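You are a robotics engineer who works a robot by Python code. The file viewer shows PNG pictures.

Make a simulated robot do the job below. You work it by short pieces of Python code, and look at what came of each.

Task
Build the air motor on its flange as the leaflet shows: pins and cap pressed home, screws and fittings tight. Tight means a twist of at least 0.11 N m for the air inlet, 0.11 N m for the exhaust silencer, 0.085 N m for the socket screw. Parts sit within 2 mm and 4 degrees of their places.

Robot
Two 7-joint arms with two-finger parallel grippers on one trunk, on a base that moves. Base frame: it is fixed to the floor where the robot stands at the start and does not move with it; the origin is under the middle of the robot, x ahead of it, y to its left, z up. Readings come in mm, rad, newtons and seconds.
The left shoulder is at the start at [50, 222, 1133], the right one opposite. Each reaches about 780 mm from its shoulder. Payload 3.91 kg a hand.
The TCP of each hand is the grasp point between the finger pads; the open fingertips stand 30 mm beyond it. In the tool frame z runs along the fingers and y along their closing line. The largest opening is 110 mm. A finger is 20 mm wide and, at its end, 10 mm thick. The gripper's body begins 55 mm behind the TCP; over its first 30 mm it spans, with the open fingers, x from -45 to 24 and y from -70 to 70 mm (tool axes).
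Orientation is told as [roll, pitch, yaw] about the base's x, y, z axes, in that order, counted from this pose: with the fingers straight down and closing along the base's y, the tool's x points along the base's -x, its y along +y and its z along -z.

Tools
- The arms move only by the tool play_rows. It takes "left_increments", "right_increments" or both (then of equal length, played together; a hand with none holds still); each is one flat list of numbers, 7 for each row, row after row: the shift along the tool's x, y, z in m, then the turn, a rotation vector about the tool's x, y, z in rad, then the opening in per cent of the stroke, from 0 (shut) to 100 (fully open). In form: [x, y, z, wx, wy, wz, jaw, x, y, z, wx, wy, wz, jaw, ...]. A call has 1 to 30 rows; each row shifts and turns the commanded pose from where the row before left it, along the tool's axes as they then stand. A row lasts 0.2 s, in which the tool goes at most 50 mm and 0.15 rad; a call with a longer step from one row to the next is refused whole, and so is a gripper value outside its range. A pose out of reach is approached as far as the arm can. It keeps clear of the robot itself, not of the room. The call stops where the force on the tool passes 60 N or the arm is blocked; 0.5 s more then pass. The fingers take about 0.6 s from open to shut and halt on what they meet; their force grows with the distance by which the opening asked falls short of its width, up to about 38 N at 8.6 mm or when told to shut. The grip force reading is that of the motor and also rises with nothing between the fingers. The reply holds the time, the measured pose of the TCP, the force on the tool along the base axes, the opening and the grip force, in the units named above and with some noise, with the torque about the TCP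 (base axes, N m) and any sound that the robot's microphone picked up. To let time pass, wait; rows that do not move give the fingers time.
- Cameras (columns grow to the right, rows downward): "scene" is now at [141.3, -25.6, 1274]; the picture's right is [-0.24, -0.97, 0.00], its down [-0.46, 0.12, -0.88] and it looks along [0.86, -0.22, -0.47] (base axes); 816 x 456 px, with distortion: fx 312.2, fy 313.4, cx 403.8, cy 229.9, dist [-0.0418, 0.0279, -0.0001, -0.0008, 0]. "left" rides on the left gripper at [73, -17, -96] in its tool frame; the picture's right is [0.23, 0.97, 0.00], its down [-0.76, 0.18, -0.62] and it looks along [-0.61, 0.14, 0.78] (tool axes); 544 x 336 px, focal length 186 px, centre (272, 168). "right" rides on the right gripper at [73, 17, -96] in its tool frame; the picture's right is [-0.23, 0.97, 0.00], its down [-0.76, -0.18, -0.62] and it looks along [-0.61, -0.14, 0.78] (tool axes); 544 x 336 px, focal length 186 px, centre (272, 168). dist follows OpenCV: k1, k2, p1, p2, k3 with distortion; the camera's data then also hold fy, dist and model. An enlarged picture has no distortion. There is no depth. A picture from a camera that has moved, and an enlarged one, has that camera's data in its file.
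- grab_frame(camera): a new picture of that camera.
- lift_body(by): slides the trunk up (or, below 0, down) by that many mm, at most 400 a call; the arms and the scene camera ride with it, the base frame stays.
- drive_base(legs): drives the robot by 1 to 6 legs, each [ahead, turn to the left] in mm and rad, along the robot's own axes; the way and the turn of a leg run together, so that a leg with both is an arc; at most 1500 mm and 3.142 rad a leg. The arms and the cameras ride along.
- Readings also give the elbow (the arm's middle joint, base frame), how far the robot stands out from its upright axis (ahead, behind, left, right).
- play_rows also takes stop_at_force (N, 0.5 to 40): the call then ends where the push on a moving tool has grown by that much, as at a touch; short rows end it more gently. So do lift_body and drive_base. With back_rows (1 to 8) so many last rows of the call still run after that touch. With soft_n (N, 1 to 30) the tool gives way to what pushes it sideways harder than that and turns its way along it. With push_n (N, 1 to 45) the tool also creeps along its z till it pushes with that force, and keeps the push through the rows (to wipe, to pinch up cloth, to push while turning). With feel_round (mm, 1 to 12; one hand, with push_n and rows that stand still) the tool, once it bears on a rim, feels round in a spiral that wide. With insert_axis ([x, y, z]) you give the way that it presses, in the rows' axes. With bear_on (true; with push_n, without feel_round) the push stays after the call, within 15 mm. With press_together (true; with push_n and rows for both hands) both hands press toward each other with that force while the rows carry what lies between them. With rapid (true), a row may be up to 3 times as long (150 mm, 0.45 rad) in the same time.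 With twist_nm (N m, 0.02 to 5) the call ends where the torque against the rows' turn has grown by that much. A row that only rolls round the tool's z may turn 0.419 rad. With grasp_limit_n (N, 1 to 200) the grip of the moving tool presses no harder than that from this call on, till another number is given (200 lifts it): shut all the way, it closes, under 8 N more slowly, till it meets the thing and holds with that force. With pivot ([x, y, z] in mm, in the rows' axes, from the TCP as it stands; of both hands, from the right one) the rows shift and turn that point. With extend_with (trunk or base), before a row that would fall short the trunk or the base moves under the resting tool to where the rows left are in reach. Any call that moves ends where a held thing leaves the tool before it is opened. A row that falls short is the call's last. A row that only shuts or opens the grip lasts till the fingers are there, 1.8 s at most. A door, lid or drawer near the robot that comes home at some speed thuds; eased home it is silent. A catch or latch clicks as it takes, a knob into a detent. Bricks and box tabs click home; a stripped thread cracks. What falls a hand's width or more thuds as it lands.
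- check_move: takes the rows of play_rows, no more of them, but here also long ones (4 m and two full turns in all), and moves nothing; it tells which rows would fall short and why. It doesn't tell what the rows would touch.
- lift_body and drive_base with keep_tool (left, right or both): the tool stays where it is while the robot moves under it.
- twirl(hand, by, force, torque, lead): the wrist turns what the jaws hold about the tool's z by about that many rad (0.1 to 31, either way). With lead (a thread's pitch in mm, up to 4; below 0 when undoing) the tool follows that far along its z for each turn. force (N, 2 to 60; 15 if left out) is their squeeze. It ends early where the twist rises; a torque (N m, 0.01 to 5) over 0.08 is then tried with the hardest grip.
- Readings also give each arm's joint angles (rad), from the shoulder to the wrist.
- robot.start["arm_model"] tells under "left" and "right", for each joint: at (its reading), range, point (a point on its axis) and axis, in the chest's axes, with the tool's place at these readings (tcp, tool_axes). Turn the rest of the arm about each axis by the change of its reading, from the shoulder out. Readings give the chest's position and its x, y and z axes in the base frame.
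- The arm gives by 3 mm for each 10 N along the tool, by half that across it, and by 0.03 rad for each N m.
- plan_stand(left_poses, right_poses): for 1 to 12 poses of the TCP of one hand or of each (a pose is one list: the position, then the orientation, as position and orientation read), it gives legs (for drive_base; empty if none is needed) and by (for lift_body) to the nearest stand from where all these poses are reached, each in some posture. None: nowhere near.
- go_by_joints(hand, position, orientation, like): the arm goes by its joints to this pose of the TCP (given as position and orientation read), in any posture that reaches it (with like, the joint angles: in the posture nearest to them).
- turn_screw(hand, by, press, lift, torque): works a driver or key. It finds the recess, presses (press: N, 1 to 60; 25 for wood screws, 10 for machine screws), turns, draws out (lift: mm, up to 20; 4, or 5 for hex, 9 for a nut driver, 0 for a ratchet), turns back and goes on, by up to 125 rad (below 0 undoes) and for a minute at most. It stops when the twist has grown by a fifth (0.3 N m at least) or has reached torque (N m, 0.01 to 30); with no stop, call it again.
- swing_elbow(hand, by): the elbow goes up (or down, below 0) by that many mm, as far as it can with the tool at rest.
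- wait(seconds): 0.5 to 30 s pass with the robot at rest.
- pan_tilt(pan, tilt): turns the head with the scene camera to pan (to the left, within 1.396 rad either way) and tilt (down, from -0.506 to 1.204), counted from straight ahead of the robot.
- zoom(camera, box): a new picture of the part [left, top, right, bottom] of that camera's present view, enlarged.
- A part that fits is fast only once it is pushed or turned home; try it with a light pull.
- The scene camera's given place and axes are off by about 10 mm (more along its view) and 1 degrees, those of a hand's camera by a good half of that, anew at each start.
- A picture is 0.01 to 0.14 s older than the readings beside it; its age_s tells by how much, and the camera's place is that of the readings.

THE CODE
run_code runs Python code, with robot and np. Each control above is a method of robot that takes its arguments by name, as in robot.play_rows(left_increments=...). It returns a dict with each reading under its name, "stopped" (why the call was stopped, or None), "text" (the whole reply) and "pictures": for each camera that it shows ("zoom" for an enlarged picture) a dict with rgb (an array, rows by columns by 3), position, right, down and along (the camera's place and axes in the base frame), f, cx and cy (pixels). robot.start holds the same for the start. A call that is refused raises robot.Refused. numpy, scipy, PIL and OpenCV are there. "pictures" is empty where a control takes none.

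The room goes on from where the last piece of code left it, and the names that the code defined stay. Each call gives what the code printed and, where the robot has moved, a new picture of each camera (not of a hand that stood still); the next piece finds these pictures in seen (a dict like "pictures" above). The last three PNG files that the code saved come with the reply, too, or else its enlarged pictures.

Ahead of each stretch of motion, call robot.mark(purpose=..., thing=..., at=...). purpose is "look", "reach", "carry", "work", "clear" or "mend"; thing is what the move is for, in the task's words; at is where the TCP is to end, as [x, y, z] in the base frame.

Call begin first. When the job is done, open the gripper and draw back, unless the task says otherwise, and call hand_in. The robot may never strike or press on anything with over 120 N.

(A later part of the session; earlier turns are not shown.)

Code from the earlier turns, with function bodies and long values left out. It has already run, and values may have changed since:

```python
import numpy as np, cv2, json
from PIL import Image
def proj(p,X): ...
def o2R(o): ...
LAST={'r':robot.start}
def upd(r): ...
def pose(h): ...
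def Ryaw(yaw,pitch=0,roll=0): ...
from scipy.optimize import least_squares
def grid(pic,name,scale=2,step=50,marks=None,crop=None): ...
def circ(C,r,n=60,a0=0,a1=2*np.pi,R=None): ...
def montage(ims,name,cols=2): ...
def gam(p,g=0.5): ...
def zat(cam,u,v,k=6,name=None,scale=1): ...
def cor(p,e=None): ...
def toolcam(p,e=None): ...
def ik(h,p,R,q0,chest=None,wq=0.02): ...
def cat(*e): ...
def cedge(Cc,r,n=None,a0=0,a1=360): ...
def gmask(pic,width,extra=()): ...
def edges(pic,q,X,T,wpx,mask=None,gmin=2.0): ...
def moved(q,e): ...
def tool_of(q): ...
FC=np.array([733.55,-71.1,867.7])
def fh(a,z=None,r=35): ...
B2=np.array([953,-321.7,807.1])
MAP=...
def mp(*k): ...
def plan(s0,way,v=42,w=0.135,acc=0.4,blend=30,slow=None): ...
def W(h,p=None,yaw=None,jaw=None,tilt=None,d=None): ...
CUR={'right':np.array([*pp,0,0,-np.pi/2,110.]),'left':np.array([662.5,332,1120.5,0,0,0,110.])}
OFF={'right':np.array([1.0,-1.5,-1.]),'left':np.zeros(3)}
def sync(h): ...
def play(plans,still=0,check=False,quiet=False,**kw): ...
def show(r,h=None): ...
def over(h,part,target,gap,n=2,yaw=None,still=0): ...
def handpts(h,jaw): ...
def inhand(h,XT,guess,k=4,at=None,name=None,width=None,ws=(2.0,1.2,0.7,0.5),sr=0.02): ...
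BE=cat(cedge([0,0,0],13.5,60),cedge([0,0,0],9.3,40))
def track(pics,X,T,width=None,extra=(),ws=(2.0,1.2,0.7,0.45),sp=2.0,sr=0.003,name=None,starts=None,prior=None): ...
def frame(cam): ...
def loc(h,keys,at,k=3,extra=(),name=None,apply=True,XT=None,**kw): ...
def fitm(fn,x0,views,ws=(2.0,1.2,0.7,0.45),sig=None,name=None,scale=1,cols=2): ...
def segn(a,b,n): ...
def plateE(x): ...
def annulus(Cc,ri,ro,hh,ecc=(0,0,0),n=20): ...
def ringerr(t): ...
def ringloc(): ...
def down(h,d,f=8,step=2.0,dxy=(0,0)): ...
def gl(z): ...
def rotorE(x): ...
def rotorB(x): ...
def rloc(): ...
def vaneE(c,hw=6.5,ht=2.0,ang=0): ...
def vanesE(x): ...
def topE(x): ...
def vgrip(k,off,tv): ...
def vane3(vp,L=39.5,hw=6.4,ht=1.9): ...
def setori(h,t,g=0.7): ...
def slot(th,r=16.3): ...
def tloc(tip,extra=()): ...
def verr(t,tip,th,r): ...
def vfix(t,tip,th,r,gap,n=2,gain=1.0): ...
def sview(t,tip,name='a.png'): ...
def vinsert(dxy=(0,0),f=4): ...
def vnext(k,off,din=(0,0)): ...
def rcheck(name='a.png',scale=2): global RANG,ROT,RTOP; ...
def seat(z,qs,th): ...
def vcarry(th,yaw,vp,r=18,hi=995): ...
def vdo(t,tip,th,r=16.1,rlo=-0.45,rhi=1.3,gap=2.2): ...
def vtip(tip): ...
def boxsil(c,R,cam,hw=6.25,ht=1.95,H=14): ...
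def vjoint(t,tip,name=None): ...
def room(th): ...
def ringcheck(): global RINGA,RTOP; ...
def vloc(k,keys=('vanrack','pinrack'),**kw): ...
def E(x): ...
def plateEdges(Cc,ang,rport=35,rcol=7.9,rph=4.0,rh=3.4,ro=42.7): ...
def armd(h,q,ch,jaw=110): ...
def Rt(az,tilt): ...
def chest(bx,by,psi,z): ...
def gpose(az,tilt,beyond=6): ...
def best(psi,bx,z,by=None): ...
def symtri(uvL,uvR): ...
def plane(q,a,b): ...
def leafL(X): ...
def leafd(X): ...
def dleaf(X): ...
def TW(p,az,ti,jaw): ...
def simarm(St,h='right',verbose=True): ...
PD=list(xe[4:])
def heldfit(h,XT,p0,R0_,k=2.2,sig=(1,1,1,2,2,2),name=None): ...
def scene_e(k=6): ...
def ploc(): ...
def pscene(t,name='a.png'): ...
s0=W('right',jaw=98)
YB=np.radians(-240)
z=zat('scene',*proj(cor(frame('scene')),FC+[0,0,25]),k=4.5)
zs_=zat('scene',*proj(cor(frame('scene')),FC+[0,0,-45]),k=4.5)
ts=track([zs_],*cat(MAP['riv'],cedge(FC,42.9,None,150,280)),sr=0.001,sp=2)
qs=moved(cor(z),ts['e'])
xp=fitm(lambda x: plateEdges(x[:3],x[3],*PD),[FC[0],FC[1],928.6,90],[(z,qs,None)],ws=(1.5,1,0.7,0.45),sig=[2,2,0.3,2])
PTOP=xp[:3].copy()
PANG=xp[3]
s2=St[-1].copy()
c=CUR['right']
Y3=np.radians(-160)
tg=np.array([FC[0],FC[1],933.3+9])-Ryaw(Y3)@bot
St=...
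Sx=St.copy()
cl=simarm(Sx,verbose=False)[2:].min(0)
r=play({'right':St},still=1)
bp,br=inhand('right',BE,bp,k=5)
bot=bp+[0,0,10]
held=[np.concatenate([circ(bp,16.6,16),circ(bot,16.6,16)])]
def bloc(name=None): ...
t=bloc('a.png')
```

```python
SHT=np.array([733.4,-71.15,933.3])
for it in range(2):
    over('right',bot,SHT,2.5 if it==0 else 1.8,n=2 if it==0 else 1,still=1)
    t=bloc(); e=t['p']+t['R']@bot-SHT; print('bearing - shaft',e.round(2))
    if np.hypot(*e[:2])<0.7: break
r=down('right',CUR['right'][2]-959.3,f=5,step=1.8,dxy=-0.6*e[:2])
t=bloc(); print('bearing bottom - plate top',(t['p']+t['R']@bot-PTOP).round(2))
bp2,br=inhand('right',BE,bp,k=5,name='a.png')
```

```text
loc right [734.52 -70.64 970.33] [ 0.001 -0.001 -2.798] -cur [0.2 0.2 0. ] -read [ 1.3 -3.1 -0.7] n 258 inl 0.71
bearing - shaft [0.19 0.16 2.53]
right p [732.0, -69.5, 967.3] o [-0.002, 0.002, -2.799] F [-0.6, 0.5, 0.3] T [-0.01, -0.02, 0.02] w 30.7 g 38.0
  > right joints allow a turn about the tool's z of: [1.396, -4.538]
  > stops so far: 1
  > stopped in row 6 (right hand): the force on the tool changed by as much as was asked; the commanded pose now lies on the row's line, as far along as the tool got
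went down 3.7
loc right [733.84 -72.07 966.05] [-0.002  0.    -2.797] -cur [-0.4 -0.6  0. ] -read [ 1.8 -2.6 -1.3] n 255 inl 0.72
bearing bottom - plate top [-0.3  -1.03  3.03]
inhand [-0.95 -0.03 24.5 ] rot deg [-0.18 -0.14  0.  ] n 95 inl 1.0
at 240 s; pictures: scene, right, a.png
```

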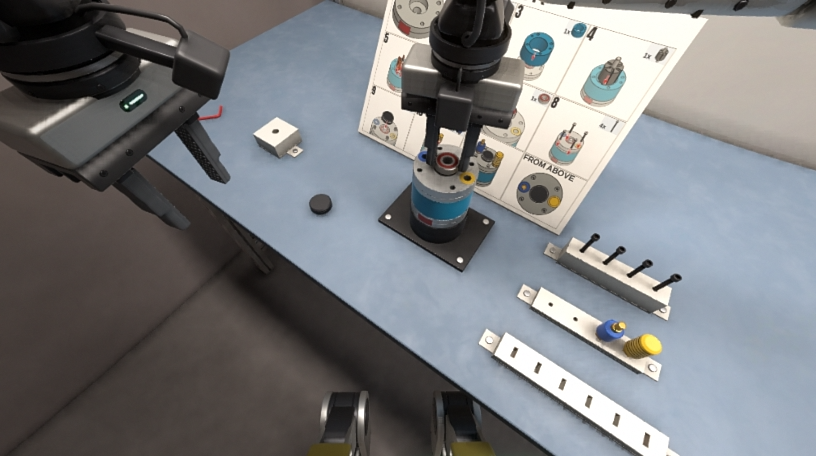

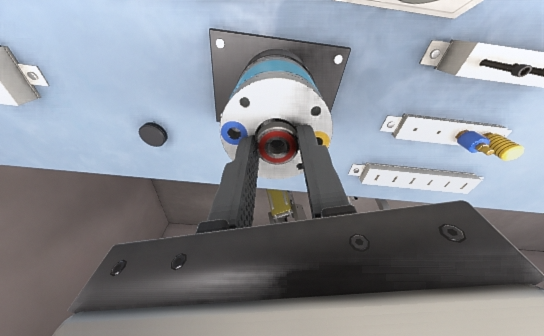

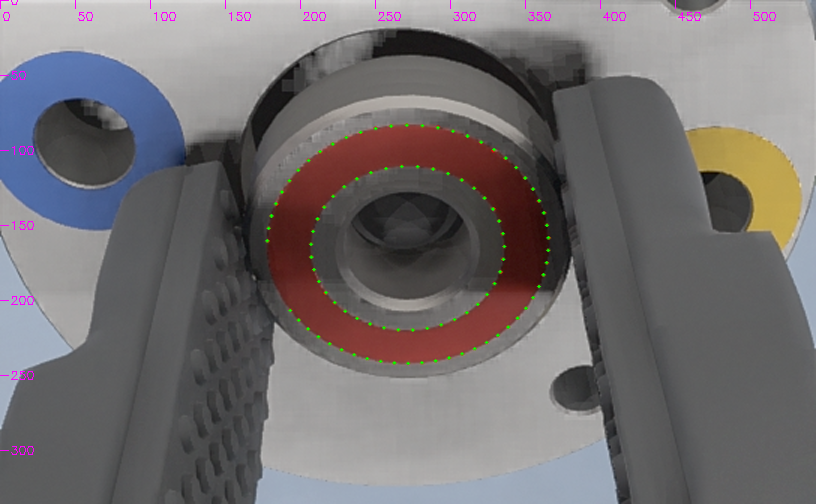

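```python
r=down('right',CUR['right'][2]-959.0,f=7,step=1.5,dxy=(0.35,1.0))
t=bloc(); print('bearing bottom - plate top',(t['p']+t['R']@bot-PTOP).round(2))
bp2,br=inhand('right',BE,bp,k=5,name='a.png')
```

```text
right p [733.2, -70.8, 961.1] o [-0.001, 0.002, -2.797] F [0.4, 0.5, 0.4] T [-0.01, -0.01, 0.02] w 30.7 g 37.5
  > right joints allow a turn about the tool's z of: [1.396, -4.538]
  > stops so far: 1
went down 6.2
loc right [734.12 -71.39 959.51] [-0.001  0.002 -2.797] -cur [-0.1 -0.3  0.5] -read [ 0.9 -0.6 -1.6] n 208 inl 0.63
bearing bottom - plate top [ 0.02 -0.36 -3.5 ]
inhand [-0.96 -0.04 24.52] rot deg [-0.2  -0.14  0.  ] n 95 inl 1.0
at 241 s; pictures: scene, right, a.png
```

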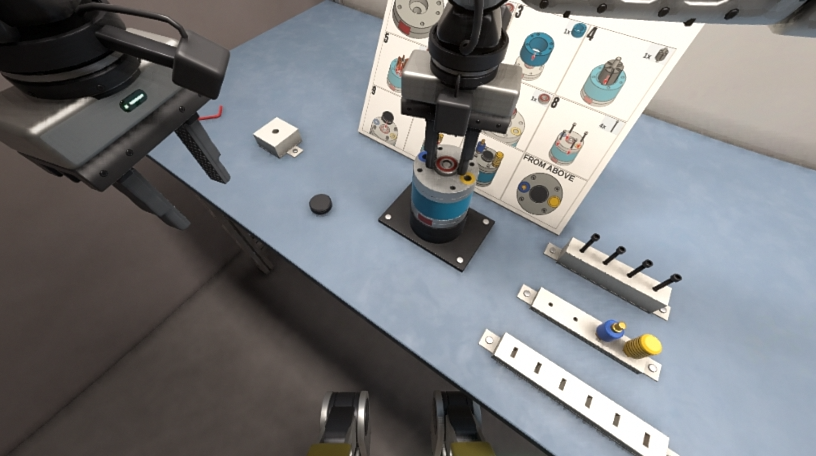

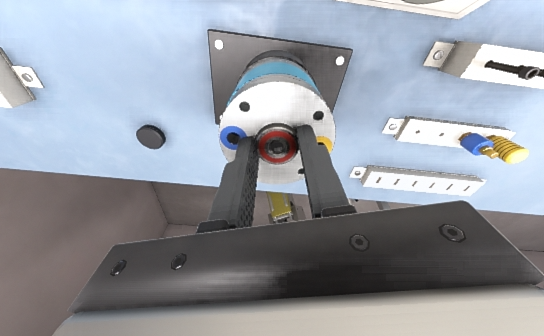

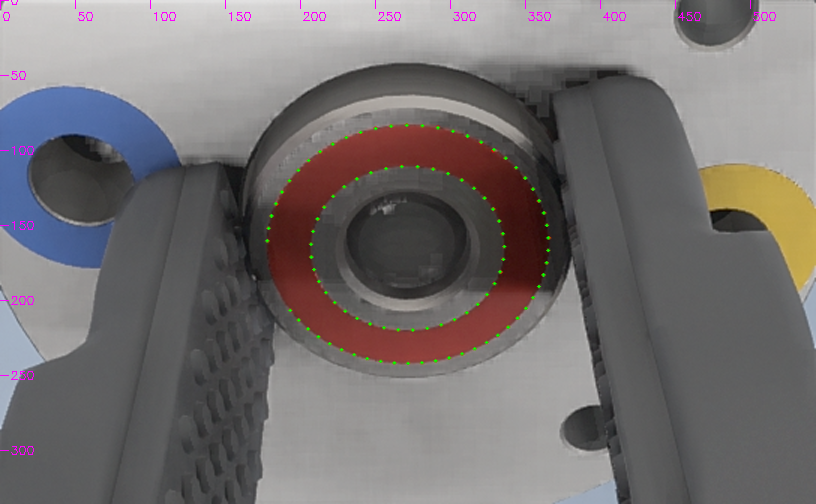

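```python
SC=[np.array([794.35,y,873.8]) for y in (-280.5,-314.75,-348.9,-382.95)]
YS=np.radians(-85); c=CUR['right']; s0=W('right',jaw=39)
robot.mark(purpose='reach',thing='first socket screw',at=[SC[0][0],SC[0][1],898.5])
St=np.concatenate([[s0,s0],plan(s0,[W('right',[c[0],c[1],995],jaw=36),W('right',[SC[0][0]-8,SC[0][1],975],yaw=YS,jaw=22),W('right',[SC[0][0],SC[0][1],912],yaw=YS,jaw=22)],blend=[18,35],v=38)])
cl=simarm(St,verbose=False)[4:].min(0); print(cl); assert cl[:4].min()>17
r=play({'right':St})
def sloc_r(k,name=None):
    XT=cat(mp('scrrack','pinrack','ph1'),cedge([703.35,-313.9,809.2],3.3,24))
    t=loc('right',None,[[794,-275,833],[794,-370,833],[703,-285,809]],k=[3,2.6,3],XT=XT,name=name); return t
t=sloc_r(0); setori('right',t)
z=zat('right',*proj(cor(frame('right')),SC[0]+[0,0,-12]),k=5); q=moved(cor(z),t['e'])
zz=zat('scene',*proj(cor(frame('scene')),FC+[0,0,55]),k=6); ts=track([zz],*MAP['plate'],sr=0.001,sp=2); qs=ts['q'][0]; u,v=proj(qs,PTOP)
xb=fitm(lambda x: cat(cedge([PTOP[0]+x[0],PTOP[1]+x[1],x[2]],13.5,None,-60,110),cedge([PTOP[0]+x[0],PTOP[1]+x[1],x[2]],9.3,None,-60,110)),[0,0,PTOP[2]-4],[(zz,qs,None)],sig=[.15,.15,3],ws=(2,1.2,0.7,0.45)); print('bearing below top',PTOP[2]-xb[2])
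montage([grid(gam(z,0.5),None,1.5,crop=[120,0,430,336],marks=[proj(q,circ(SC[0],4.6,24)),proj(q,circ(SC[0]-[0,0,6],5,24)),(proj(q,circ([SC[0][0],SC[0][1],833.2],3.5,16)),(255,0,0))]),grid(zz,None,2,step=0,crop=[u-130,v-120,u+130,v+120],marks=[proj(qs,circ([PTOP[0],PTOP[1],xb[2]],13.5,30))])],'a.png')
```

```text
[143.412 118.634  93.483  53.144   9.806]
right p [793.4, -277.5, 912.0] o [-0.001, 0.001, -1.484] F [0.0, 0.5, -0.3] T [0.01, -0.02, -0.03] w 22.4 g 0.1
  > right joints allow a turn about the tool's z of: [2.967, -2.967]
  > stops so far: 1
loc right [ 795.5  -279.34  911.38] [-0.002  0.001 -1.483] -cur [ 1.2  1.2 -0.6] -read [ 2.1 -1.8 -0.6] n 482 inl 0.68
fit [ -0.     0.03 927.45] n 32 inl 0.38
bearing below top 1.062082845205623
at 245 s; pictures: scene, right, a.png
```

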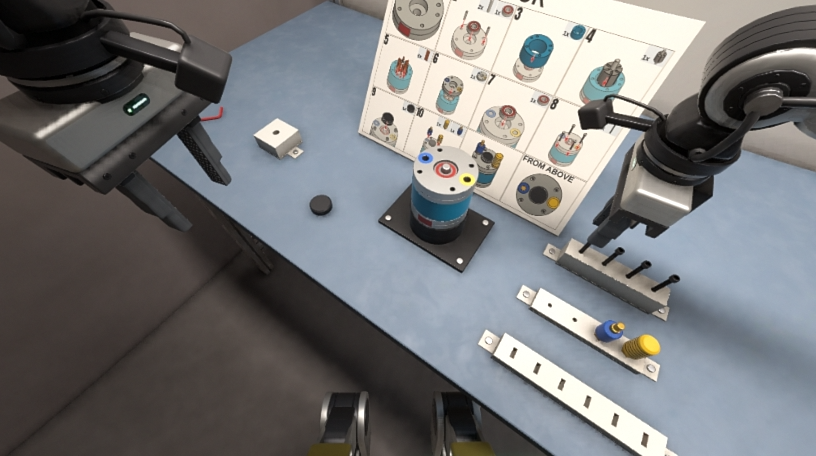

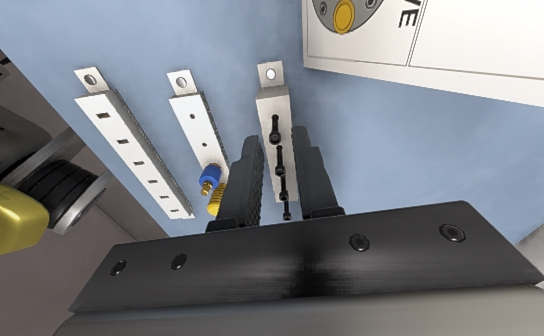

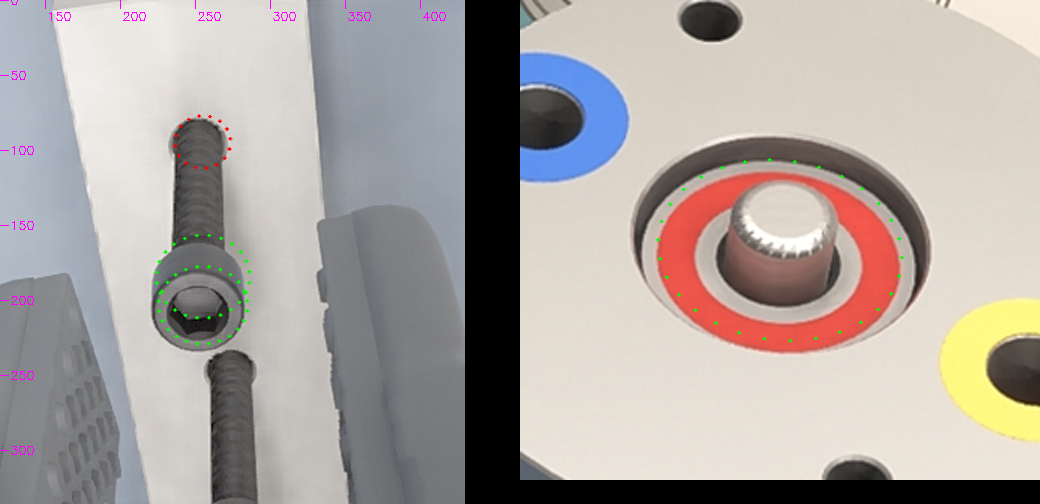

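```python
xb=fitm(lambda x: cat(cedge([PTOP[0]+x[0],PTOP[1]+x[1],x[2]],13.5),cedge([PTOP[0]+x[0],PTOP[1]+x[1],x[2]],9.3,None,110,330)),[0,0,PTOP[2]-3],[(zz,qs,None)],sig=[.15,.15,3],ws=(0.8,0.6,0.45)); print('bearing below top',PTOP[2]-xb[2])
def headfit(t,X,h='right',w=1.6):
    """centre of a screw head's top, from its dark outline in the hand camera; height taken as known"""
    z=zat(h,*proj(moved(cor(frame(h)),t['e']),X),k=6); q=moved(cor(z),t['e']); d=q['position']-X; a=np.degrees(np.arctan2(d[1],d[0]))
    def E(x): return cat(cedge([x[0],x[1],X[2]-0.5],5.0,30,a+85,a+275),cedge([x[0],x[1],X[2]-5.8],5.0,8,a+45,a+90),cedge([x[0],x[1],X[2]-5.8],5.0,8,a-90,a-45))
    x=fitm(E,X[:2],[(z,q,gmask(z,LAST['r'][h+'_width']))],ws=(w,1,0.6,0.4)); u,v=proj(q,X)
    return np.array([x[0],x[1],X[2]]),grid(gam(z,0.5),None,2,step=0,crop=[u-70,v-90,u+70,v+70],marks=[proj(q,E(x)[0])])
def sgrip(k,t):
    X,im=headfit(t,SC[k]); print('head',X-SC[k]); SC[k]=X
    s1=W('right',[X[0],X[1],903],yaw=YS,jaw=18); s2=W('right',[X[0],X[1],898.3],yaw=YS,jaw=15); s3=s2.copy(); s3[6]=0
    play({'right':np.array([s1,s2,s2,s3,s3])},quiet=True); t=sloc_r(k); g=t['R'].T@(X-t['p']); print('head in tool',g.round(2),'w',LAST['r']['right_width'],LAST['r']['right_contact_force'])
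    return g,t,im
hp,t,im=sgrip(0,t)
z=zat('right',276,140); q=toolcam(z)
montage([im,grid(gam(z,0.5),None,1,step=0,crop=[180,0,380,320],marks=[proj(q,circ([hp[0],0,hp[2]],4.6,24))])],'a.png')
```

```text
fit [  0.02  -0.05 925.52] n 66 inl 1.0
bearing below top 2.9990359043539456
fit [ 793.72 -281.28] n 46 inl 1.0
head [-0.632 -0.779  0.   ]
loc right [ 793.92 -282.27  898.09] [-0.002  0.    -1.483] -cur [ 0.2 -1.  -0.2] -read [ 1.3 -2.6 -1.6] n 380 inl 0.66
head in tool [ 1.   -0.07 24.29] w 9.1 [-0.4, -0.1, 0.2]
at 247 s; pictures: scene, right, a.png
```

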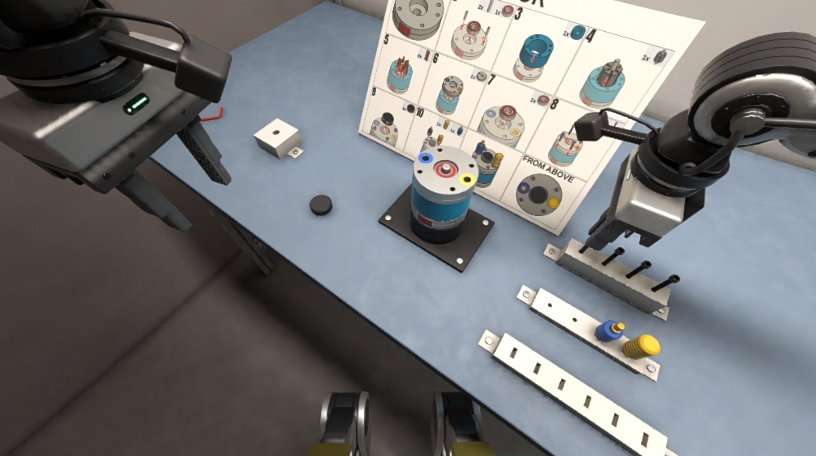

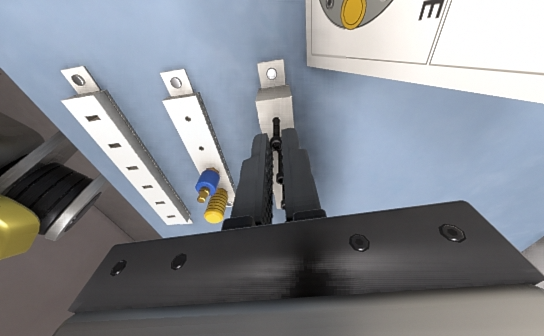

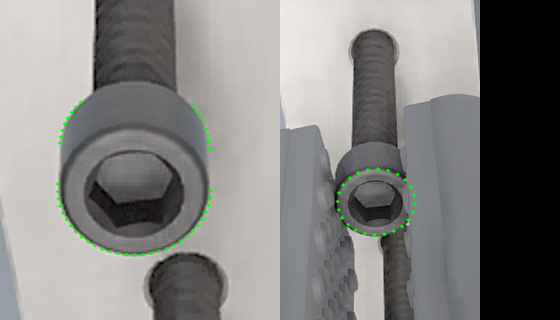

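```python
def phole(a,r=35): a=np.radians(a+PANG-90); return PTOP+r*np.array([np.cos(a),np.sin(a),0])
SL_=76.0
def scarry(a,hp,gap=9):
    c=CUR['right']; tip=np.array([hp[0],0,hp[2]+SL_]); H=phole(a); tg=H+[0,0,gap]-Ryaw(YS)@tip
    robot.mark(purpose='carry',thing='socket screw',at=[H[0],H[1],968])
    St=plan(c,[W('right',[c[0],c[1],1045],yaw=YS),W('right',[tg[0],tg[1],tg[2]+26],yaw=YS),W('right',tg,yaw=YS)],blend=[72,13],v=36,acc=0.3)
    assert all(np.hypot(*(s[:2]-c[:2]))<0.4 for s in St if s[2]<c[2]+45)
    play({'right':St},still=1,quiet=True); return tip
def ploc2(tip=None,name=None):
    ex=[] if tip is None else [np.concatenate([circ([tip[0],0,20],6,10),circ([tip[0],0,tip[2]+2],5.5,10)])]
    return loc('right',('plate',),[PTOP,PTOP],k=[2.8,4.5],extra=ex,name=name)
tip=scarry(45,hp); t=ploc2(tip); print(LAST['r']['right_joint angles'])
def twoviews(t,X):
    zh=zat('right',*proj(moved(cor(frame('right')),t['e']),X+[0,0,12]),k=6); qh=moved(cor(zh),t['e'])
    zz=zat('scene',*proj(cor(frame('scene')),PTOP+[0,0,8]),k=6); ts=track([zz],*MAP['plate'],sr=0.001,sp=2); return (zh,qh),(zz,ts['q'][0])
X=t['p']+t['R']@tip; print(X-phole(45)); vs=twoviews(t,X)
ims=[]
for z,q in vs:
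    u,v=proj(q,X); ims.append(grid(gam(z,0.6),None,3,crop=[u-60,v-70,u+60,v+70],marks=[proj(q,circ(X,3,16)),(proj(q,circ(phole(45),3.4,16)),(255,0,0))]))
montage(ims,'a.png')
```

```text
loc right [ 758.42  -46.08 1040.58] [-0.002  0.    -1.483] -cur [0.2 1.6 2.8] -read [ 1.1 -1.1 -0.7] n 275 inl 0.75
[1.759, 0.387, -1.499, 1.599, -1.389, 1.707, 0.194]
[ 0.069  1.603 11.772]
at 250 s; pictures: scene, right, a.png
```

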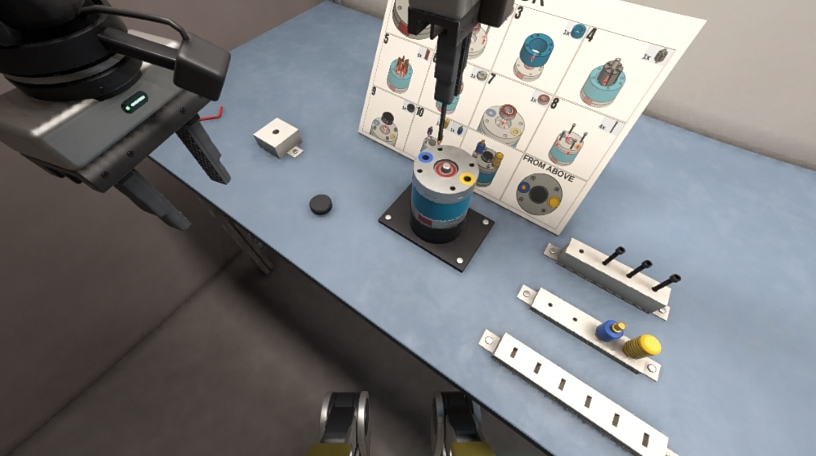

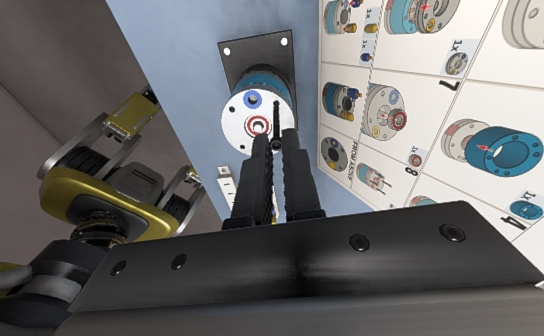

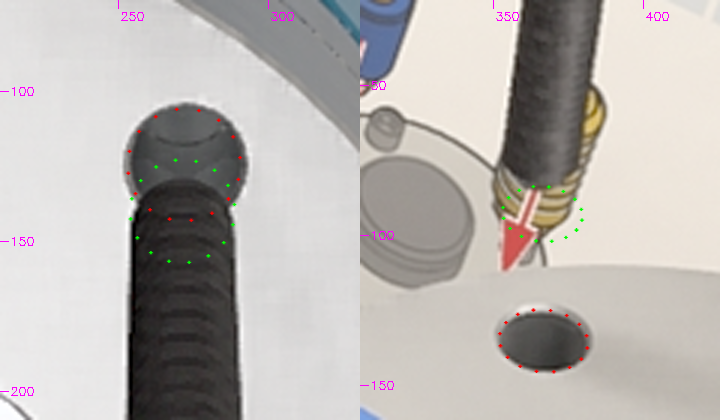

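```python
def cylsil(tipw,ax,r,cam,H=14,cham=0.5,h0=1.0):
    """outline of a cylinder's lower end; ax points up"""
    d=cam-tipw; u=d-ax*(d@ax); u/=np.linalg.norm(u); v=np.cross(ax,u); a=np.radians(np.linspace(-60,60,12))
    arc=(tipw+ax*cham+r*(np.cos(a)[:,None]*u+np.sin(a)[:,None]*v),-np.sin(a)[:,None]*u+np.cos(a)[:,None]*v)
    return cat(arc,*[segn(tipw+s*r*v+ax*h0,tipw+s*r*v+ax*H,10) for s in (1,-1)])
def tipfit(t,tip,top,r=2.95,sig=(1.5,1.0,1.0),H=14,w0=1.5,cham=0.5):
    R=t['R']; x=np.array(tip,float); vs=twoviews(t,t['p']+R@x)
    for w in (w0,0.9,0.6,0.4):
        M=[]; ax=R@(top-x); ax/=np.linalg.norm(ax)
        for p,q in vs:
            X,T=cylsil(t['p']+R@x,ax,r,q['position'],H,cham); sc=p['f']/np.linalg.norm(X[0]-q['position']); M.append((p,q,sc,X-R@x)+edges(p,q,X,T,max(2,w*sc),None))
        f=lambda y: np.concatenate([np.sum((proj(q,X0[i]+R@y)-uv)*n,1)/sc/0.1 for p,q,sc,X0,i,uv,n in M if len(i)>1]+[(y-tip)/sig])
        so=least_squares(f,x,loss='cauchy',f_scale=max(1.5,3*w)); x=so.x
    ims=[]
    for p,q,sc,X0,i,uv,n in M:
        u,v=proj(q,t['p']+R@x); ims.append(grid(gam(p,0.6),None,2,step=0,crop=[u-55,v-70,u+55,v+70],marks=[proj(q,X0+R@x)]))
    print('tip',x.round(2),'inl',round(float((np.abs(so.fun[:-3])<2.5).mean()),2)); return x,ims
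SL_=70.8; top=np.array([hp[0],0,hp[2]])
tip,ims=tipfit(t,top+[0,0,SL_],top); montage(ims,'a.png'); print(t['p']+t['R']@tip-phole(45))
```

```text
tip [ 1.82  0.12 95.8 ] inl 0.91
[ 0.124  2.43  16.265]
at 250 s; pictures: a.png
```

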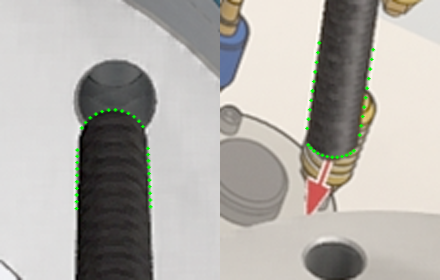

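```python
def sinsert(a,tip,top,t,tol=0.6):
    H=phole(a)
    for it in range(3):
        over('right',tip,H,3.0 if it==0 else 2.0,n=3 if it==0 else 1,still=1)
        t=ploc2(tip); e=t['p']+t['R']@tip-H; print('   tip - hole',e.round(2))
        if np.hypot(*e[:2])<tol: break
    s=CUR['right']; d=e[2]+60.8+1.5; zs=[1.2,2.6,4.2,6.5]+list(np.linspace(6.5,d-5,12)[1:])+[d-3,d-1.5,d]
    lean=t['R']@(tip-top)
    St=np.array([s+np.array([-0.5*e[0]+lean[0]*z/d,-0.5*e[1]+lean[1]*z/d,-z,0,0,0,0]) for z in zs])
    r=play({'right':St},stop_at_force=5); t=ploc2(tip); e=t['p']+t['R']@top-H; print('   head top - hole',e.round(2)); return t,e
t,e=sinsert(45,tip,top,t)
zz=zat('scene',*proj(cor(frame('scene')),PTOP+[0,0,8]),k=6); grid(zz,'a.png',1,step=0,crop=[200,0,620,420])
```

```text
loc right [ 758.1   -49.26 1026.18] [-0.002  0.001 -1.483] -cur [-0.1 -0.8 -1.1] -read [ 1.7 -0.9 -0.2] n 260 inl 0.73
   tip - hole [-0.24 -0.72  1.87]
loc right [ 757.98  -49.4  1026.12] [-0.002  0.001 -1.483] -cur [-0.2 -0.9 -0.2] -read [ 1.7 -1.  -0.4] n 257 inl 0.75
   tip - hole [-0.39 -0.86  1.8 ]
loc right [ 757.32  -48.49 1026.12] [-0.002  0.001 -1.483] -cur [-0.8 -0.  -0.2] -read [ 1.5 -1.8 -0.8] n 250 inl 0.77
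   tip - hole [-1.05  0.06  1.81]
right p [756.0, -46.4, 963.0] o [0.0, -0.001, -1.484] F [1.8, -2.3, 1.2] T [-0.05, -0.05, 0.01] w 9.1 g 38.1
  > right joints allow a turn about the tool's z of: [2.793, -3.142]
  > stops so far: 1
  > stopped in row 18 (right hand): the force on the tool changed by as much as was asked; the commanded pose now lies on the row's line, as far along as the tool got
loc right [758.41 -46.96 963.34] [ 0.    -0.002 -1.485] -cur [0.2 1.4 1.6] -read [ 2.4 -0.6  0.3] n 169 inl 0.75
   head top - hole [ 0.23  0.66 10.53]
at 256 s; pictures: scene, right, a.png
```

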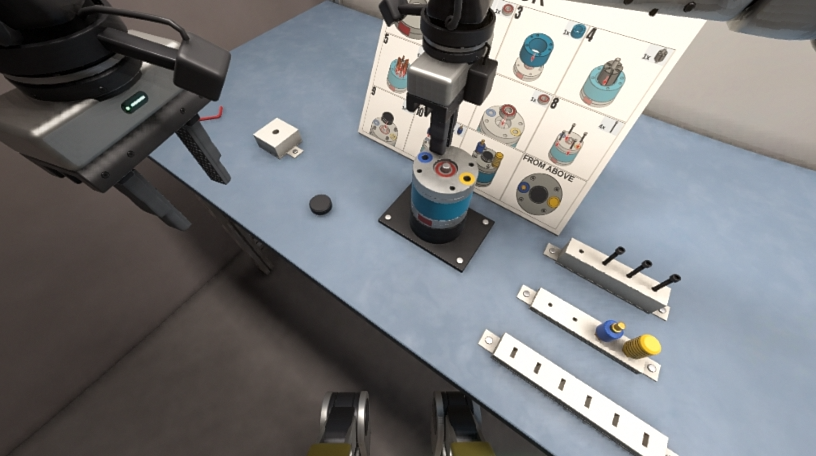

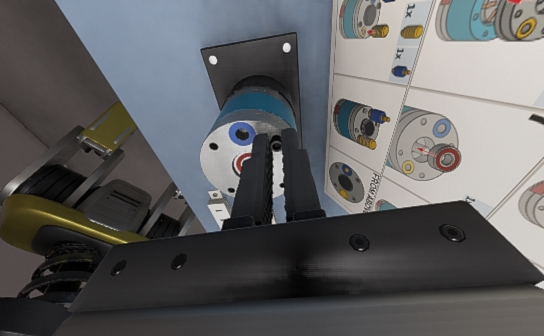

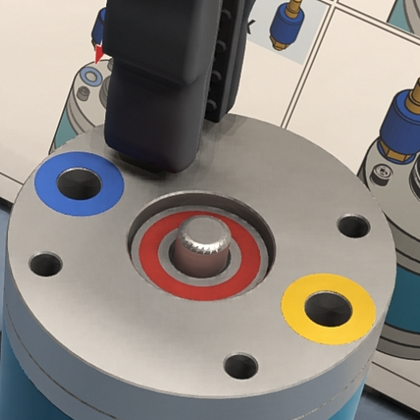

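```python
def snext(k):
    c=CUR['right']; s0=W('right',jaw=19); X=SC[k]+[-0.6,-0.7,0]; SC[k]=X
    robot.mark(purpose='reach',thing='socket screw',at=[X[0],X[1],898.5])
    St=np.concatenate([[s0],plan(s0,[W('right',[c[0],c[1],1000],yaw=YS,jaw=20),W('right',[X[0]-6,X[1],975],yaw=YS,jaw=21),W('right',[X[0],X[1],912],yaw=YS,jaw=21)],blend=[16,35],v=40)])
    play({'right':St},quiet=True); t=sloc_r(k); setori('right',t); return t
def platecheck(name=None):
    global PANG
    z=zat('scene',*proj(cor(frame('scene')),FC+[0,0,50]),k=5); zs_=zat('scene',*proj(cor(frame('scene')),FC+[0,0,-45]),k=4.5); ts=track([zs_],*cat(MAP['riv'],cedge(FC,42.9,None,150,280)),sr=0.001,sp=2); qs=moved(cor(z),ts['e'])
    x=fitm(lambda x: plateEdges([x[0],x[1],PTOP[2]],x[2],*PD),[PTOP[0],PTOP[1],PANG],[(z,qs,None)],ws=(1.5,1,0.7,0.45)); print('   plate - FC',(x[:2]-FC[:2]).round(2),round(x[2],2))
    PTOP[:2]=x[:2]; PANG=x[2]; MAP['plate']=plateEdges(PTOP,PANG,*PD); u,v=proj(qs,PTOP)
    return grid(z,name,1,step=0,crop=[u-190,v-170,u+190,v+170]),z,qs
def screw_in(k,a):
    global SL_
    t=snext(k); im0,_,_=platecheck()
    hp,t,im=sgrip(k,t); assert 8<LAST['r']['right_width']<10.5
    SL_=71.4; tip=scarry(a,hp,gap=10); t=ploc2(tip); top=np.array([hp[0],0,hp[2]])
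    tip,ims=tipfit(t,tip,top,w0=1.8); print('   tip - hole',(t['p']+t['R']@tip-phole(a)).round(2)); montage([im0]+ims,'a.png',3)
    return t,tip,top
t,tip,top=screw_in(1,135)
```

```text
loc right [ 794.13 -316.66  912.81] [-0.001 -0.002 -1.481] -cur [ 0.4 -1.2  0.8] -read [ 2.3 -2.  -2.3] n 454 inl 0.69
fit [733.11 -71.49  89.96] n 253 inl 0.65
   plate - FC [-0.44 -0.39] 89.96
fit [ 793.78 -315.28] n 46 inl 1.0
head [0.032 0.17  0.   ]
loc right [ 793.72 -314.11  897.38] [-0.002 -0.001 -1.481] -cur [-0.1  1.2 -0.9] -read [ 1.3 -1.3 -1.2] n 387 inl 0.71
head in tool [-1.16 -0.   23.58] w 8.9 [0.5, 0.2, 0.4]
loc right [ 708.4   -47.02 1034.02] [-0.    -0.001 -1.481] -cur [ 0.1 -1.4  0.5] -read [ 0.2 -1.6 -0.3] n 322 inl 0.72
tip [-0.17 -0.56 95.7 ] inl 0.95
   tip - hole [-0.53 -0.59  9.81]
at 264 s; pictures: scene, right, a.png
```

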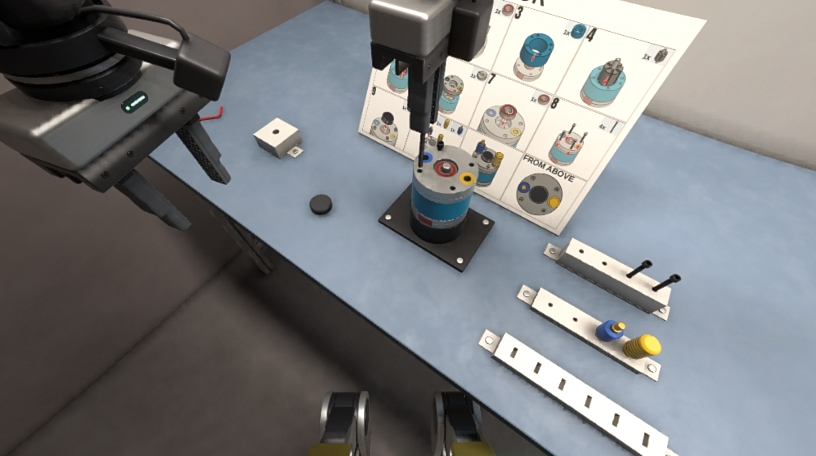

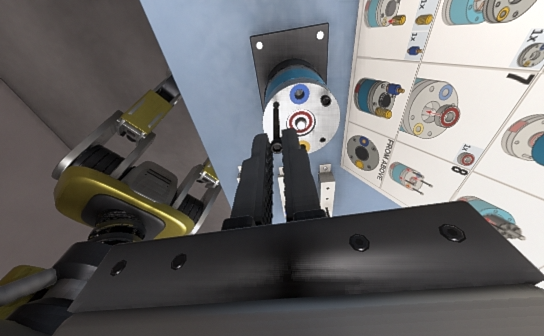

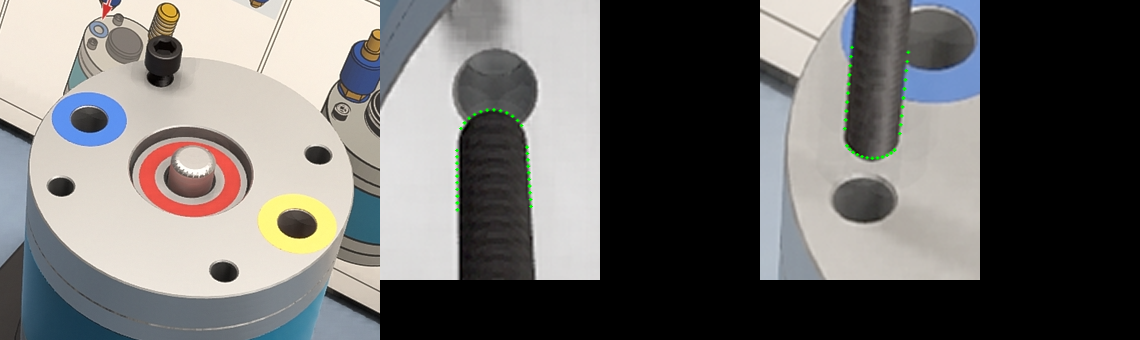

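```python
t,e=sinsert(135,tip,top,t,tol=0.9); assert e[2]<13
t,tip,top=screw_in(2,315)
```

```text
loc right [ 707.06  -46.1  1026.89] [ 0.001 -0.001 -1.482] -cur [-1.9  0.4 -0.3] -read [ 1.1 -2.2 -0.3] n 283 inl 0.72
   tip - hole [-1.78  0.35  2.67]
loc right [ 708.91  -46.18 1026.8 ] [ 0.001 -0.001 -1.483] -cur [-0.   0.3  0.6] -read [ 1.9 -1.3 -0.8] n 283 inl 0.72
   tip - hole [0.03 0.26 2.59]
right p [708.3, -43.9, 963.6] o [-0.005, -0.005, -1.48] F [-3.7, -2.2, 1.1] T [-0.06, 0.08, -0.01] w 8.8 g 37.7
  > right joints allow a turn about the tool's z of: [2.618, -3.316]
  > stops so far: 1
  > stopped in row 18 (right hand): the force on the tool changed by as much as was asked; the commanded pose now lies on the row's line, as far along as the tool got
loc right [708.06 -45.15 962.59] [-0.005 -0.007 -1.477] -cur [-2.4  0.8  0.3] -read [-0.2 -1.2 -1. ] n 197 inl 0.59
   head top - hole [-0.31  0.25 10.5 ]
loc right [ 794.79 -349.29  910.14] [ 0.006  0.01  -1.48 ] -cur [ 1.   0.3 -1.9] -read [ 1.4 -1.8 -1.4] n 408 inl 0.78
fit [733.47 -71.34  88.55] n 250 inl 0.65
   plate - FC [-0.08 -0.24] 88.55
fit [ 793.75 -349.28] n 46 inl 1.0
head [-0.004  0.318  0.   ]
loc right [ 795.57 -350.63  898.68] [ 0.001 -0.    -1.489] -cur [ 1.8 -1.4  0.4] -read [ 2.  -1.2 -2. ] n 339 inl 0.79
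head in tool [ 1.51 -1.75 24.88] w 8.7 [-0.4, 0.1, -0.2]
loc right [ 756.88  -97.53 1035.41] [ 0.002  0.002 -1.491] -cur [-0.8  0.7  0.6] -read [ 0.4 -2.2 -1.4] n 417 inl 0.76
tip [ 2.18 -1.8  96.3 ] inl 0.83
   tip - hole [-2.5  1.4 10.6]
at 279 s; pictures: scene, right, a.png
```

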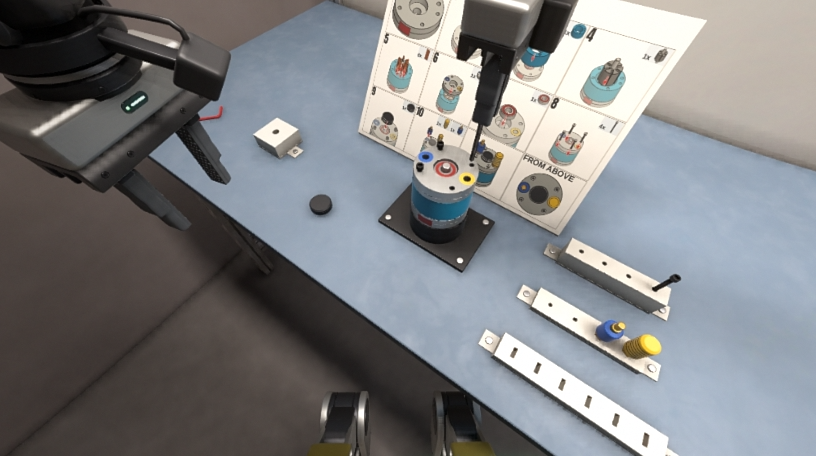

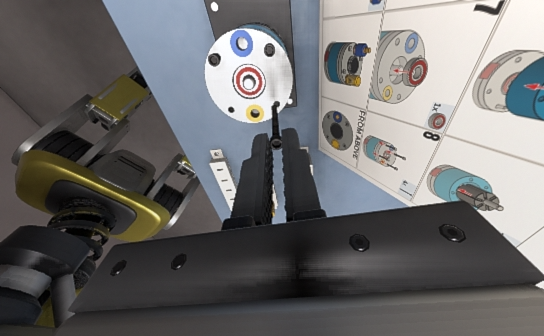

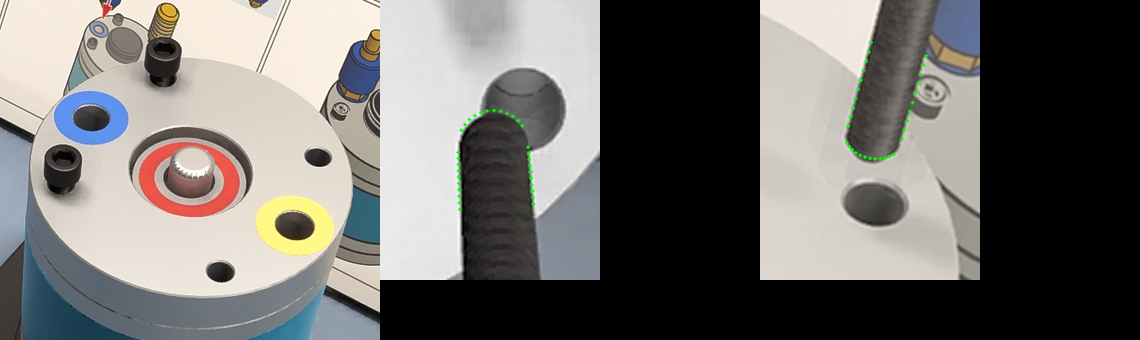

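```python
def sinsert(a,tip,top,t,tol=0.9):
    H=phole(a); N=fh(a,H[2])
    for it in range(3):
        over('right',tip,H,3.0 if it==0 else 2.0,n=3 if it==0 else 1,still=1)
        t=ploc2(tip); e=t['p']+t['R']@tip-H; print('   tip - hole',e.round(2))
        if np.hypot(*e[:2])<tol: break
    s=CUR['right']; d=e[2]+60.8+1.5; zs=[1.2,2.6,4.2,6.5]+list(np.linspace(6.5,d-5,12)[1:])+[d-3,d-1.5,d]
    lean=t['R']@(tip-top); St=[]
    for z in zs:
        k=np.clip((z-5)/12,0,1); dxy=-(0.5+0.5*k)*e[:2]+k*(N-H)[:2]+lean[:2]*np.clip((z-24)/(d-24),0,1)
        St.append(s+np.array([dxy[0],dxy[1],-z,0,0,0,0]))
    r=play({'right':np.array(St)},stop_at_force=5); t=ploc2(tip); e=t['p']+t['R']@top-H; print('   head top - hole',e.round(2)); return t,e
t,e=sinsert(315,tip,top,t); assert e[2]<13
t,tip,top=screw_in(3,225)
```

```text
loc right [ 760.07  -98.15 1027.43] [ 0.003 -0.001 -1.491] -cur [ 0.5  0.6 -0.4] -read [ 1.6 -2.2 -1.1] n 399 inl 0.78
   tip - hole [0.76 0.52 2.62]
loc right [ 760.11  -99.46 1027.33] [ 0.003  0.    -1.491] -cur [ 0.5 -0.7  0.5] -read [ 1.1 -2.2 -0.9] n 404 inl 0.77
   tip - hole [ 0.83 -0.69  2.51]
loc right [ 759.39  -98.14 1027.02] [ 0.001 -0.    -1.49 ] -cur [-0.2  0.6  0.2] -read [ 0.4 -2.1 -1.5] n 399 inl 0.78
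   tip - hole [-0.03  0.59  2.21]
right p [756.6, -96.1, 965.3] o [0.004, -0.001, -1.49] F [0.0, -0.9, 0.1] T [-0.05, -0.04, 0.03] w 8.6 g 37.8
  > right joints allow a turn about the tool's z of: [2.793, -3.142]
  > stops so far: 1
  > stopped in row 18 (right hand): the force on the tool changed by as much as was asked; the commanded pose now lies on the row's line, as far along as the tool got
loc right [758.05 -97.5  963.55] [ 0.002 -0.004 -1.495] -cur [-0.7  0.6 -0.4] -read [ 1.5 -1.4 -1.7] n 248 inl 0.77
   head top - hole [ 0.42  0.62 10.16]
loc right [ 793.72 -384.23  913.38] [-0.006 -0.001 -1.479] -cur [-0.  -0.6  1.4] -read [ 0.7 -3.7 -0.8] n 329 inl 0.85
fit [733.2  -71.17  89.45] n 245 inl 0.58
   plate - FC [-0.35 -0.07] 89.45
fit [ 793.88 -383.7 ] n 46 inl 1.0
head [ 0.127 -0.054  0.   ]
loc right [ 794.28 -383.47  897.47] [ 0.001  0.003 -1.48 ] -cur [ 0.4  0.2 -0.8] -read [ 2.3 -2.4 -1.3] n 278 inl 0.85
head in tool [-0.27 -0.45 23.67] w 8.8 [-0.1, 0.3, 0.8]
loc right [ 707.95  -94.08 1033.84] [ 0.004  0.004 -1.481] -cur [-0.2  1.3  0.3] -read [ 0.4 -0.8 -0.6] n 392 inl 0.82
tip [ 0.6  -0.48 95.51] inl 0.92
   tip - hole [-0.47  2.58  9.82]
at 294 s; pictures: scene, right, a.png
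```

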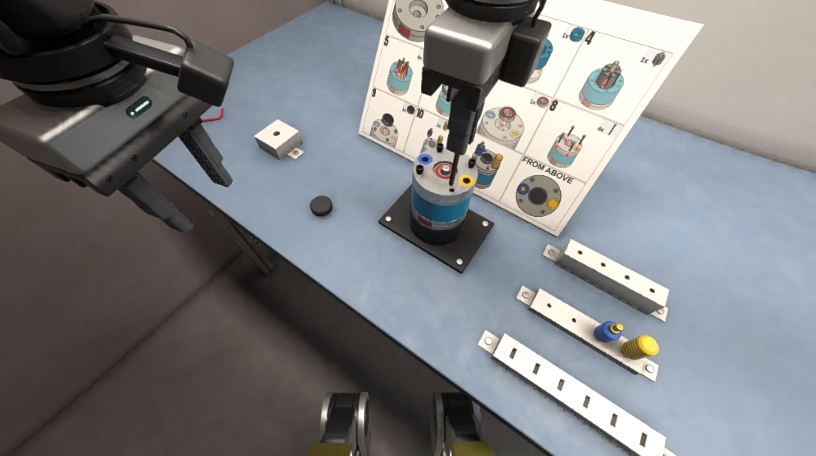

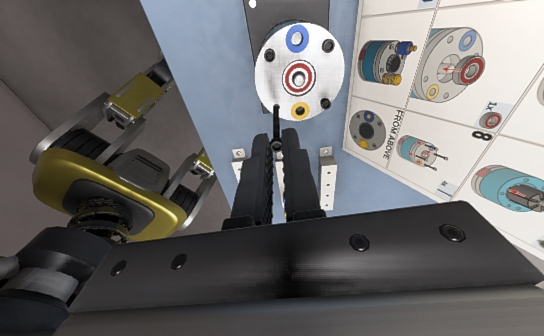

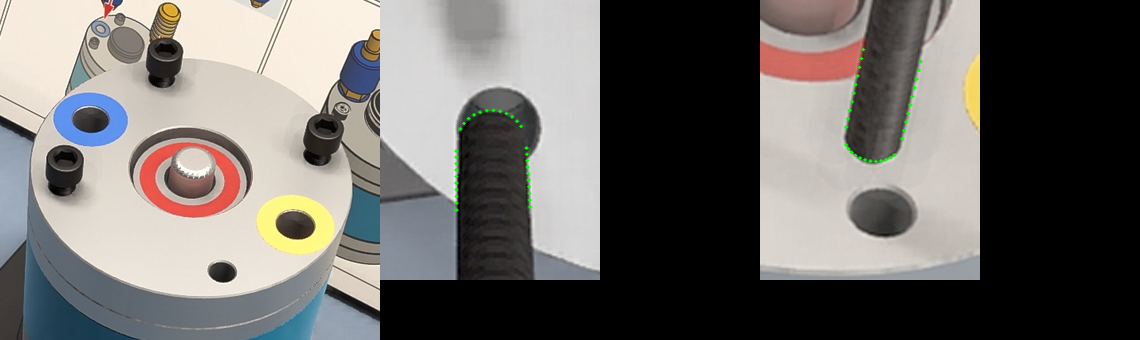

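```python
t,e=sinsert(225,tip,top,t,tol=1.1)
print(LAST['r']['right_joint angles'],t['R'].T@(phole(225)-t['p']))
for yw in np.radians([-250,-200,-150,-100,-50,0,50,80]):
    s=CUR['right'].copy(); s[5]=yw; X=handpts('right',18)@o2R(s[3:6]).T+s[:3]; Lp,LR=pose('left'); XL=handpts('left',50)@LR.T+Lp
    print(round(np.degrees(yw)),round(dleaf(X)),round(np.linalg.norm(X[:,None]-XL[None],axis=2).min()),end=' | ')
Image.new('RGB',(8,8)).save('b.png')
```

```text
loc right [ 708.13  -95.4  1026.75] [ 0.004  0.003 -1.482] -cur [-0.6  0.8 -0.3] -read [ 1.5 -2.3 -1.9] n 386 inl 0.81
   tip - hole [-0.28  1.2   2.73]
loc right [ 709.06  -96.38 1026.55] [ 0.003  0.004 -1.482] -cur [ 0.3 -0.1  0.5] -read [-0.1 -1.8 -0.2] n 387 inl 0.81
   tip - hole [0.53 0.22 2.53]
right p [708.1, -94.1, 965.1] o [0.0, 0.004, -1.481] F [-2.1, 1.6, 3.5] T [0.01, 0.06, 0.01] w 8.5 g 38.2
  > right joints allow a turn about the tool's z of: [2.618, -3.316]
  > stops so far: 1
loc right [708.2  -96.1  963.16] [ 0.002  0.005 -1.482] -cur [-0.5 -0.4  1.4] -read [ 0.1 -2.  -1.9] n 238 inl 0.68
   head top - hole [ 0.04 -0.56 10.98]
[1.648, 0.51, -1.611, 1.967, -1.513, 1.539, 0.415] [ 0.241 -0.014 34.652]
-250 146 106 | -200 131 118 | -150 122 103 | -100 147 110 | -50 137 78 | 0 157 71 | 50 137 114 | 80 144 104 |
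at 299 s; pictures: scene, right, b.png
```

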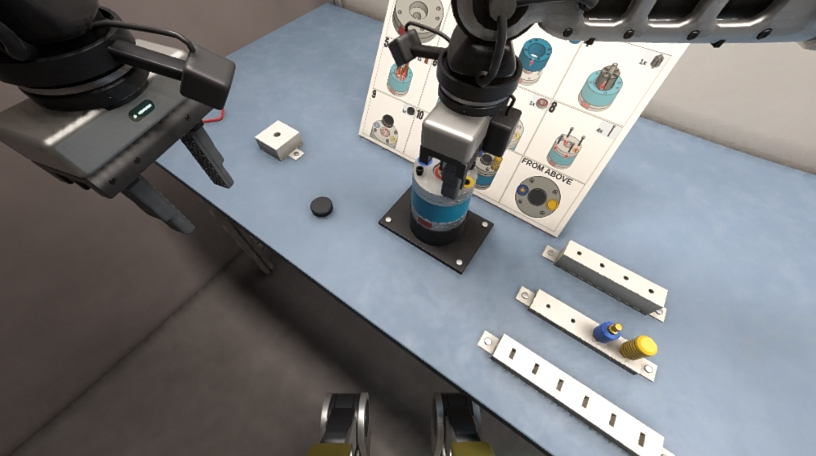

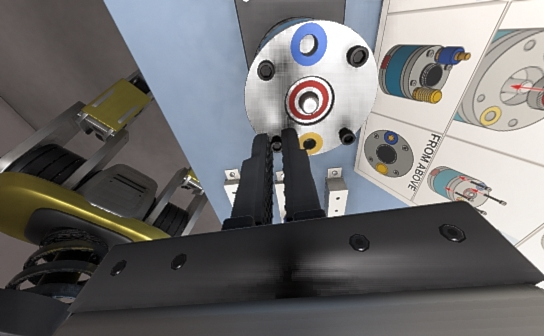

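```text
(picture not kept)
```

```python
robot.mark(purpose='work',thing='socket screw',at=[*phole(225)[:2],960])
setori('right',t,0.6); N=(phole(225)+fh(225,PTOP[2]))/2
s0=W('right',jaw=15); s1=W('right',[N[0],N[1],CUR['right'][2]+2.2],jaw=15)
r=play({'right':np.array([s0,s1])},quiet=True); t=ploc2()
r=upd(robot.twirl(hand='right',by=9.5,force=15,torque=0.14,lead=1.0)); show(r,'right'); print(r['t'],r['right_joint angles'])
sync('right')
def heads(name='a.png',which=(45,135,225,315),guess=None):
    z=zat('scene',*proj(cor(frame('scene')),PTOP+[0,0,3]),k=6); ts=track([z],*MAP['plate'],sr=0.001,sp=2); qs=ts['q'][0]; u,v=proj(qs,PTOP)
    mk=[]
    for a in which:
        H=phole(a); mk+=[(proj(qs,circ(H+[0,0,6],4.7,14)),(0,255,0)),(proj(qs,circ(H+[0,0,10.6],4.7,14)),(255,0,0))]
    return grid(gam(z,0.7),name,2,step=0,crop=[u-215,v-190,u+215,v+160],marks=mk)
t=ploc2(); z=zat('right',276,145); q=moved(cor(z),t['e']); H=phole(225)
montage([heads(None),grid(gam(z,0.5),None,2,step=0,crop=[150,20,400,300],marks=[proj(q,circ(H+[0,0,6],4.7,14)),(proj(q,circ(H+[0,0,10.6],4.7,14)),(255,0,0))])],'a.png')
```

```text
loc right [708.82 -96.86 964.11] [ 0.003  0.004 -1.481] -cur [ 0.3 -1.1 -1.3] -read [ 0.3 -1.  -1.2] n 249 inl 0.69
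right p [708.0, -94.6, 964.3] o [0.001, -0.006, -1.567] F [-0.2, -0.2, 0.3] T [0.0, 0.02, 0.03] w 16.9 g 0.0
  > stops so far: 1
  > fingers rolled: 9.495
  > strokes: 5
333.6 [1.473, 0.492, -1.415, 1.957, -1.607, 1.709, 0.504]
loc right [708.26 -95.66 963.32] [ 0.001 -0.006 -1.568] -cur [-1.9  0.9  0.3] -read [ 0.3 -1.1 -1. ] n 252 inl 0.69
at 334 s; pictures: scene, right, a.png
```

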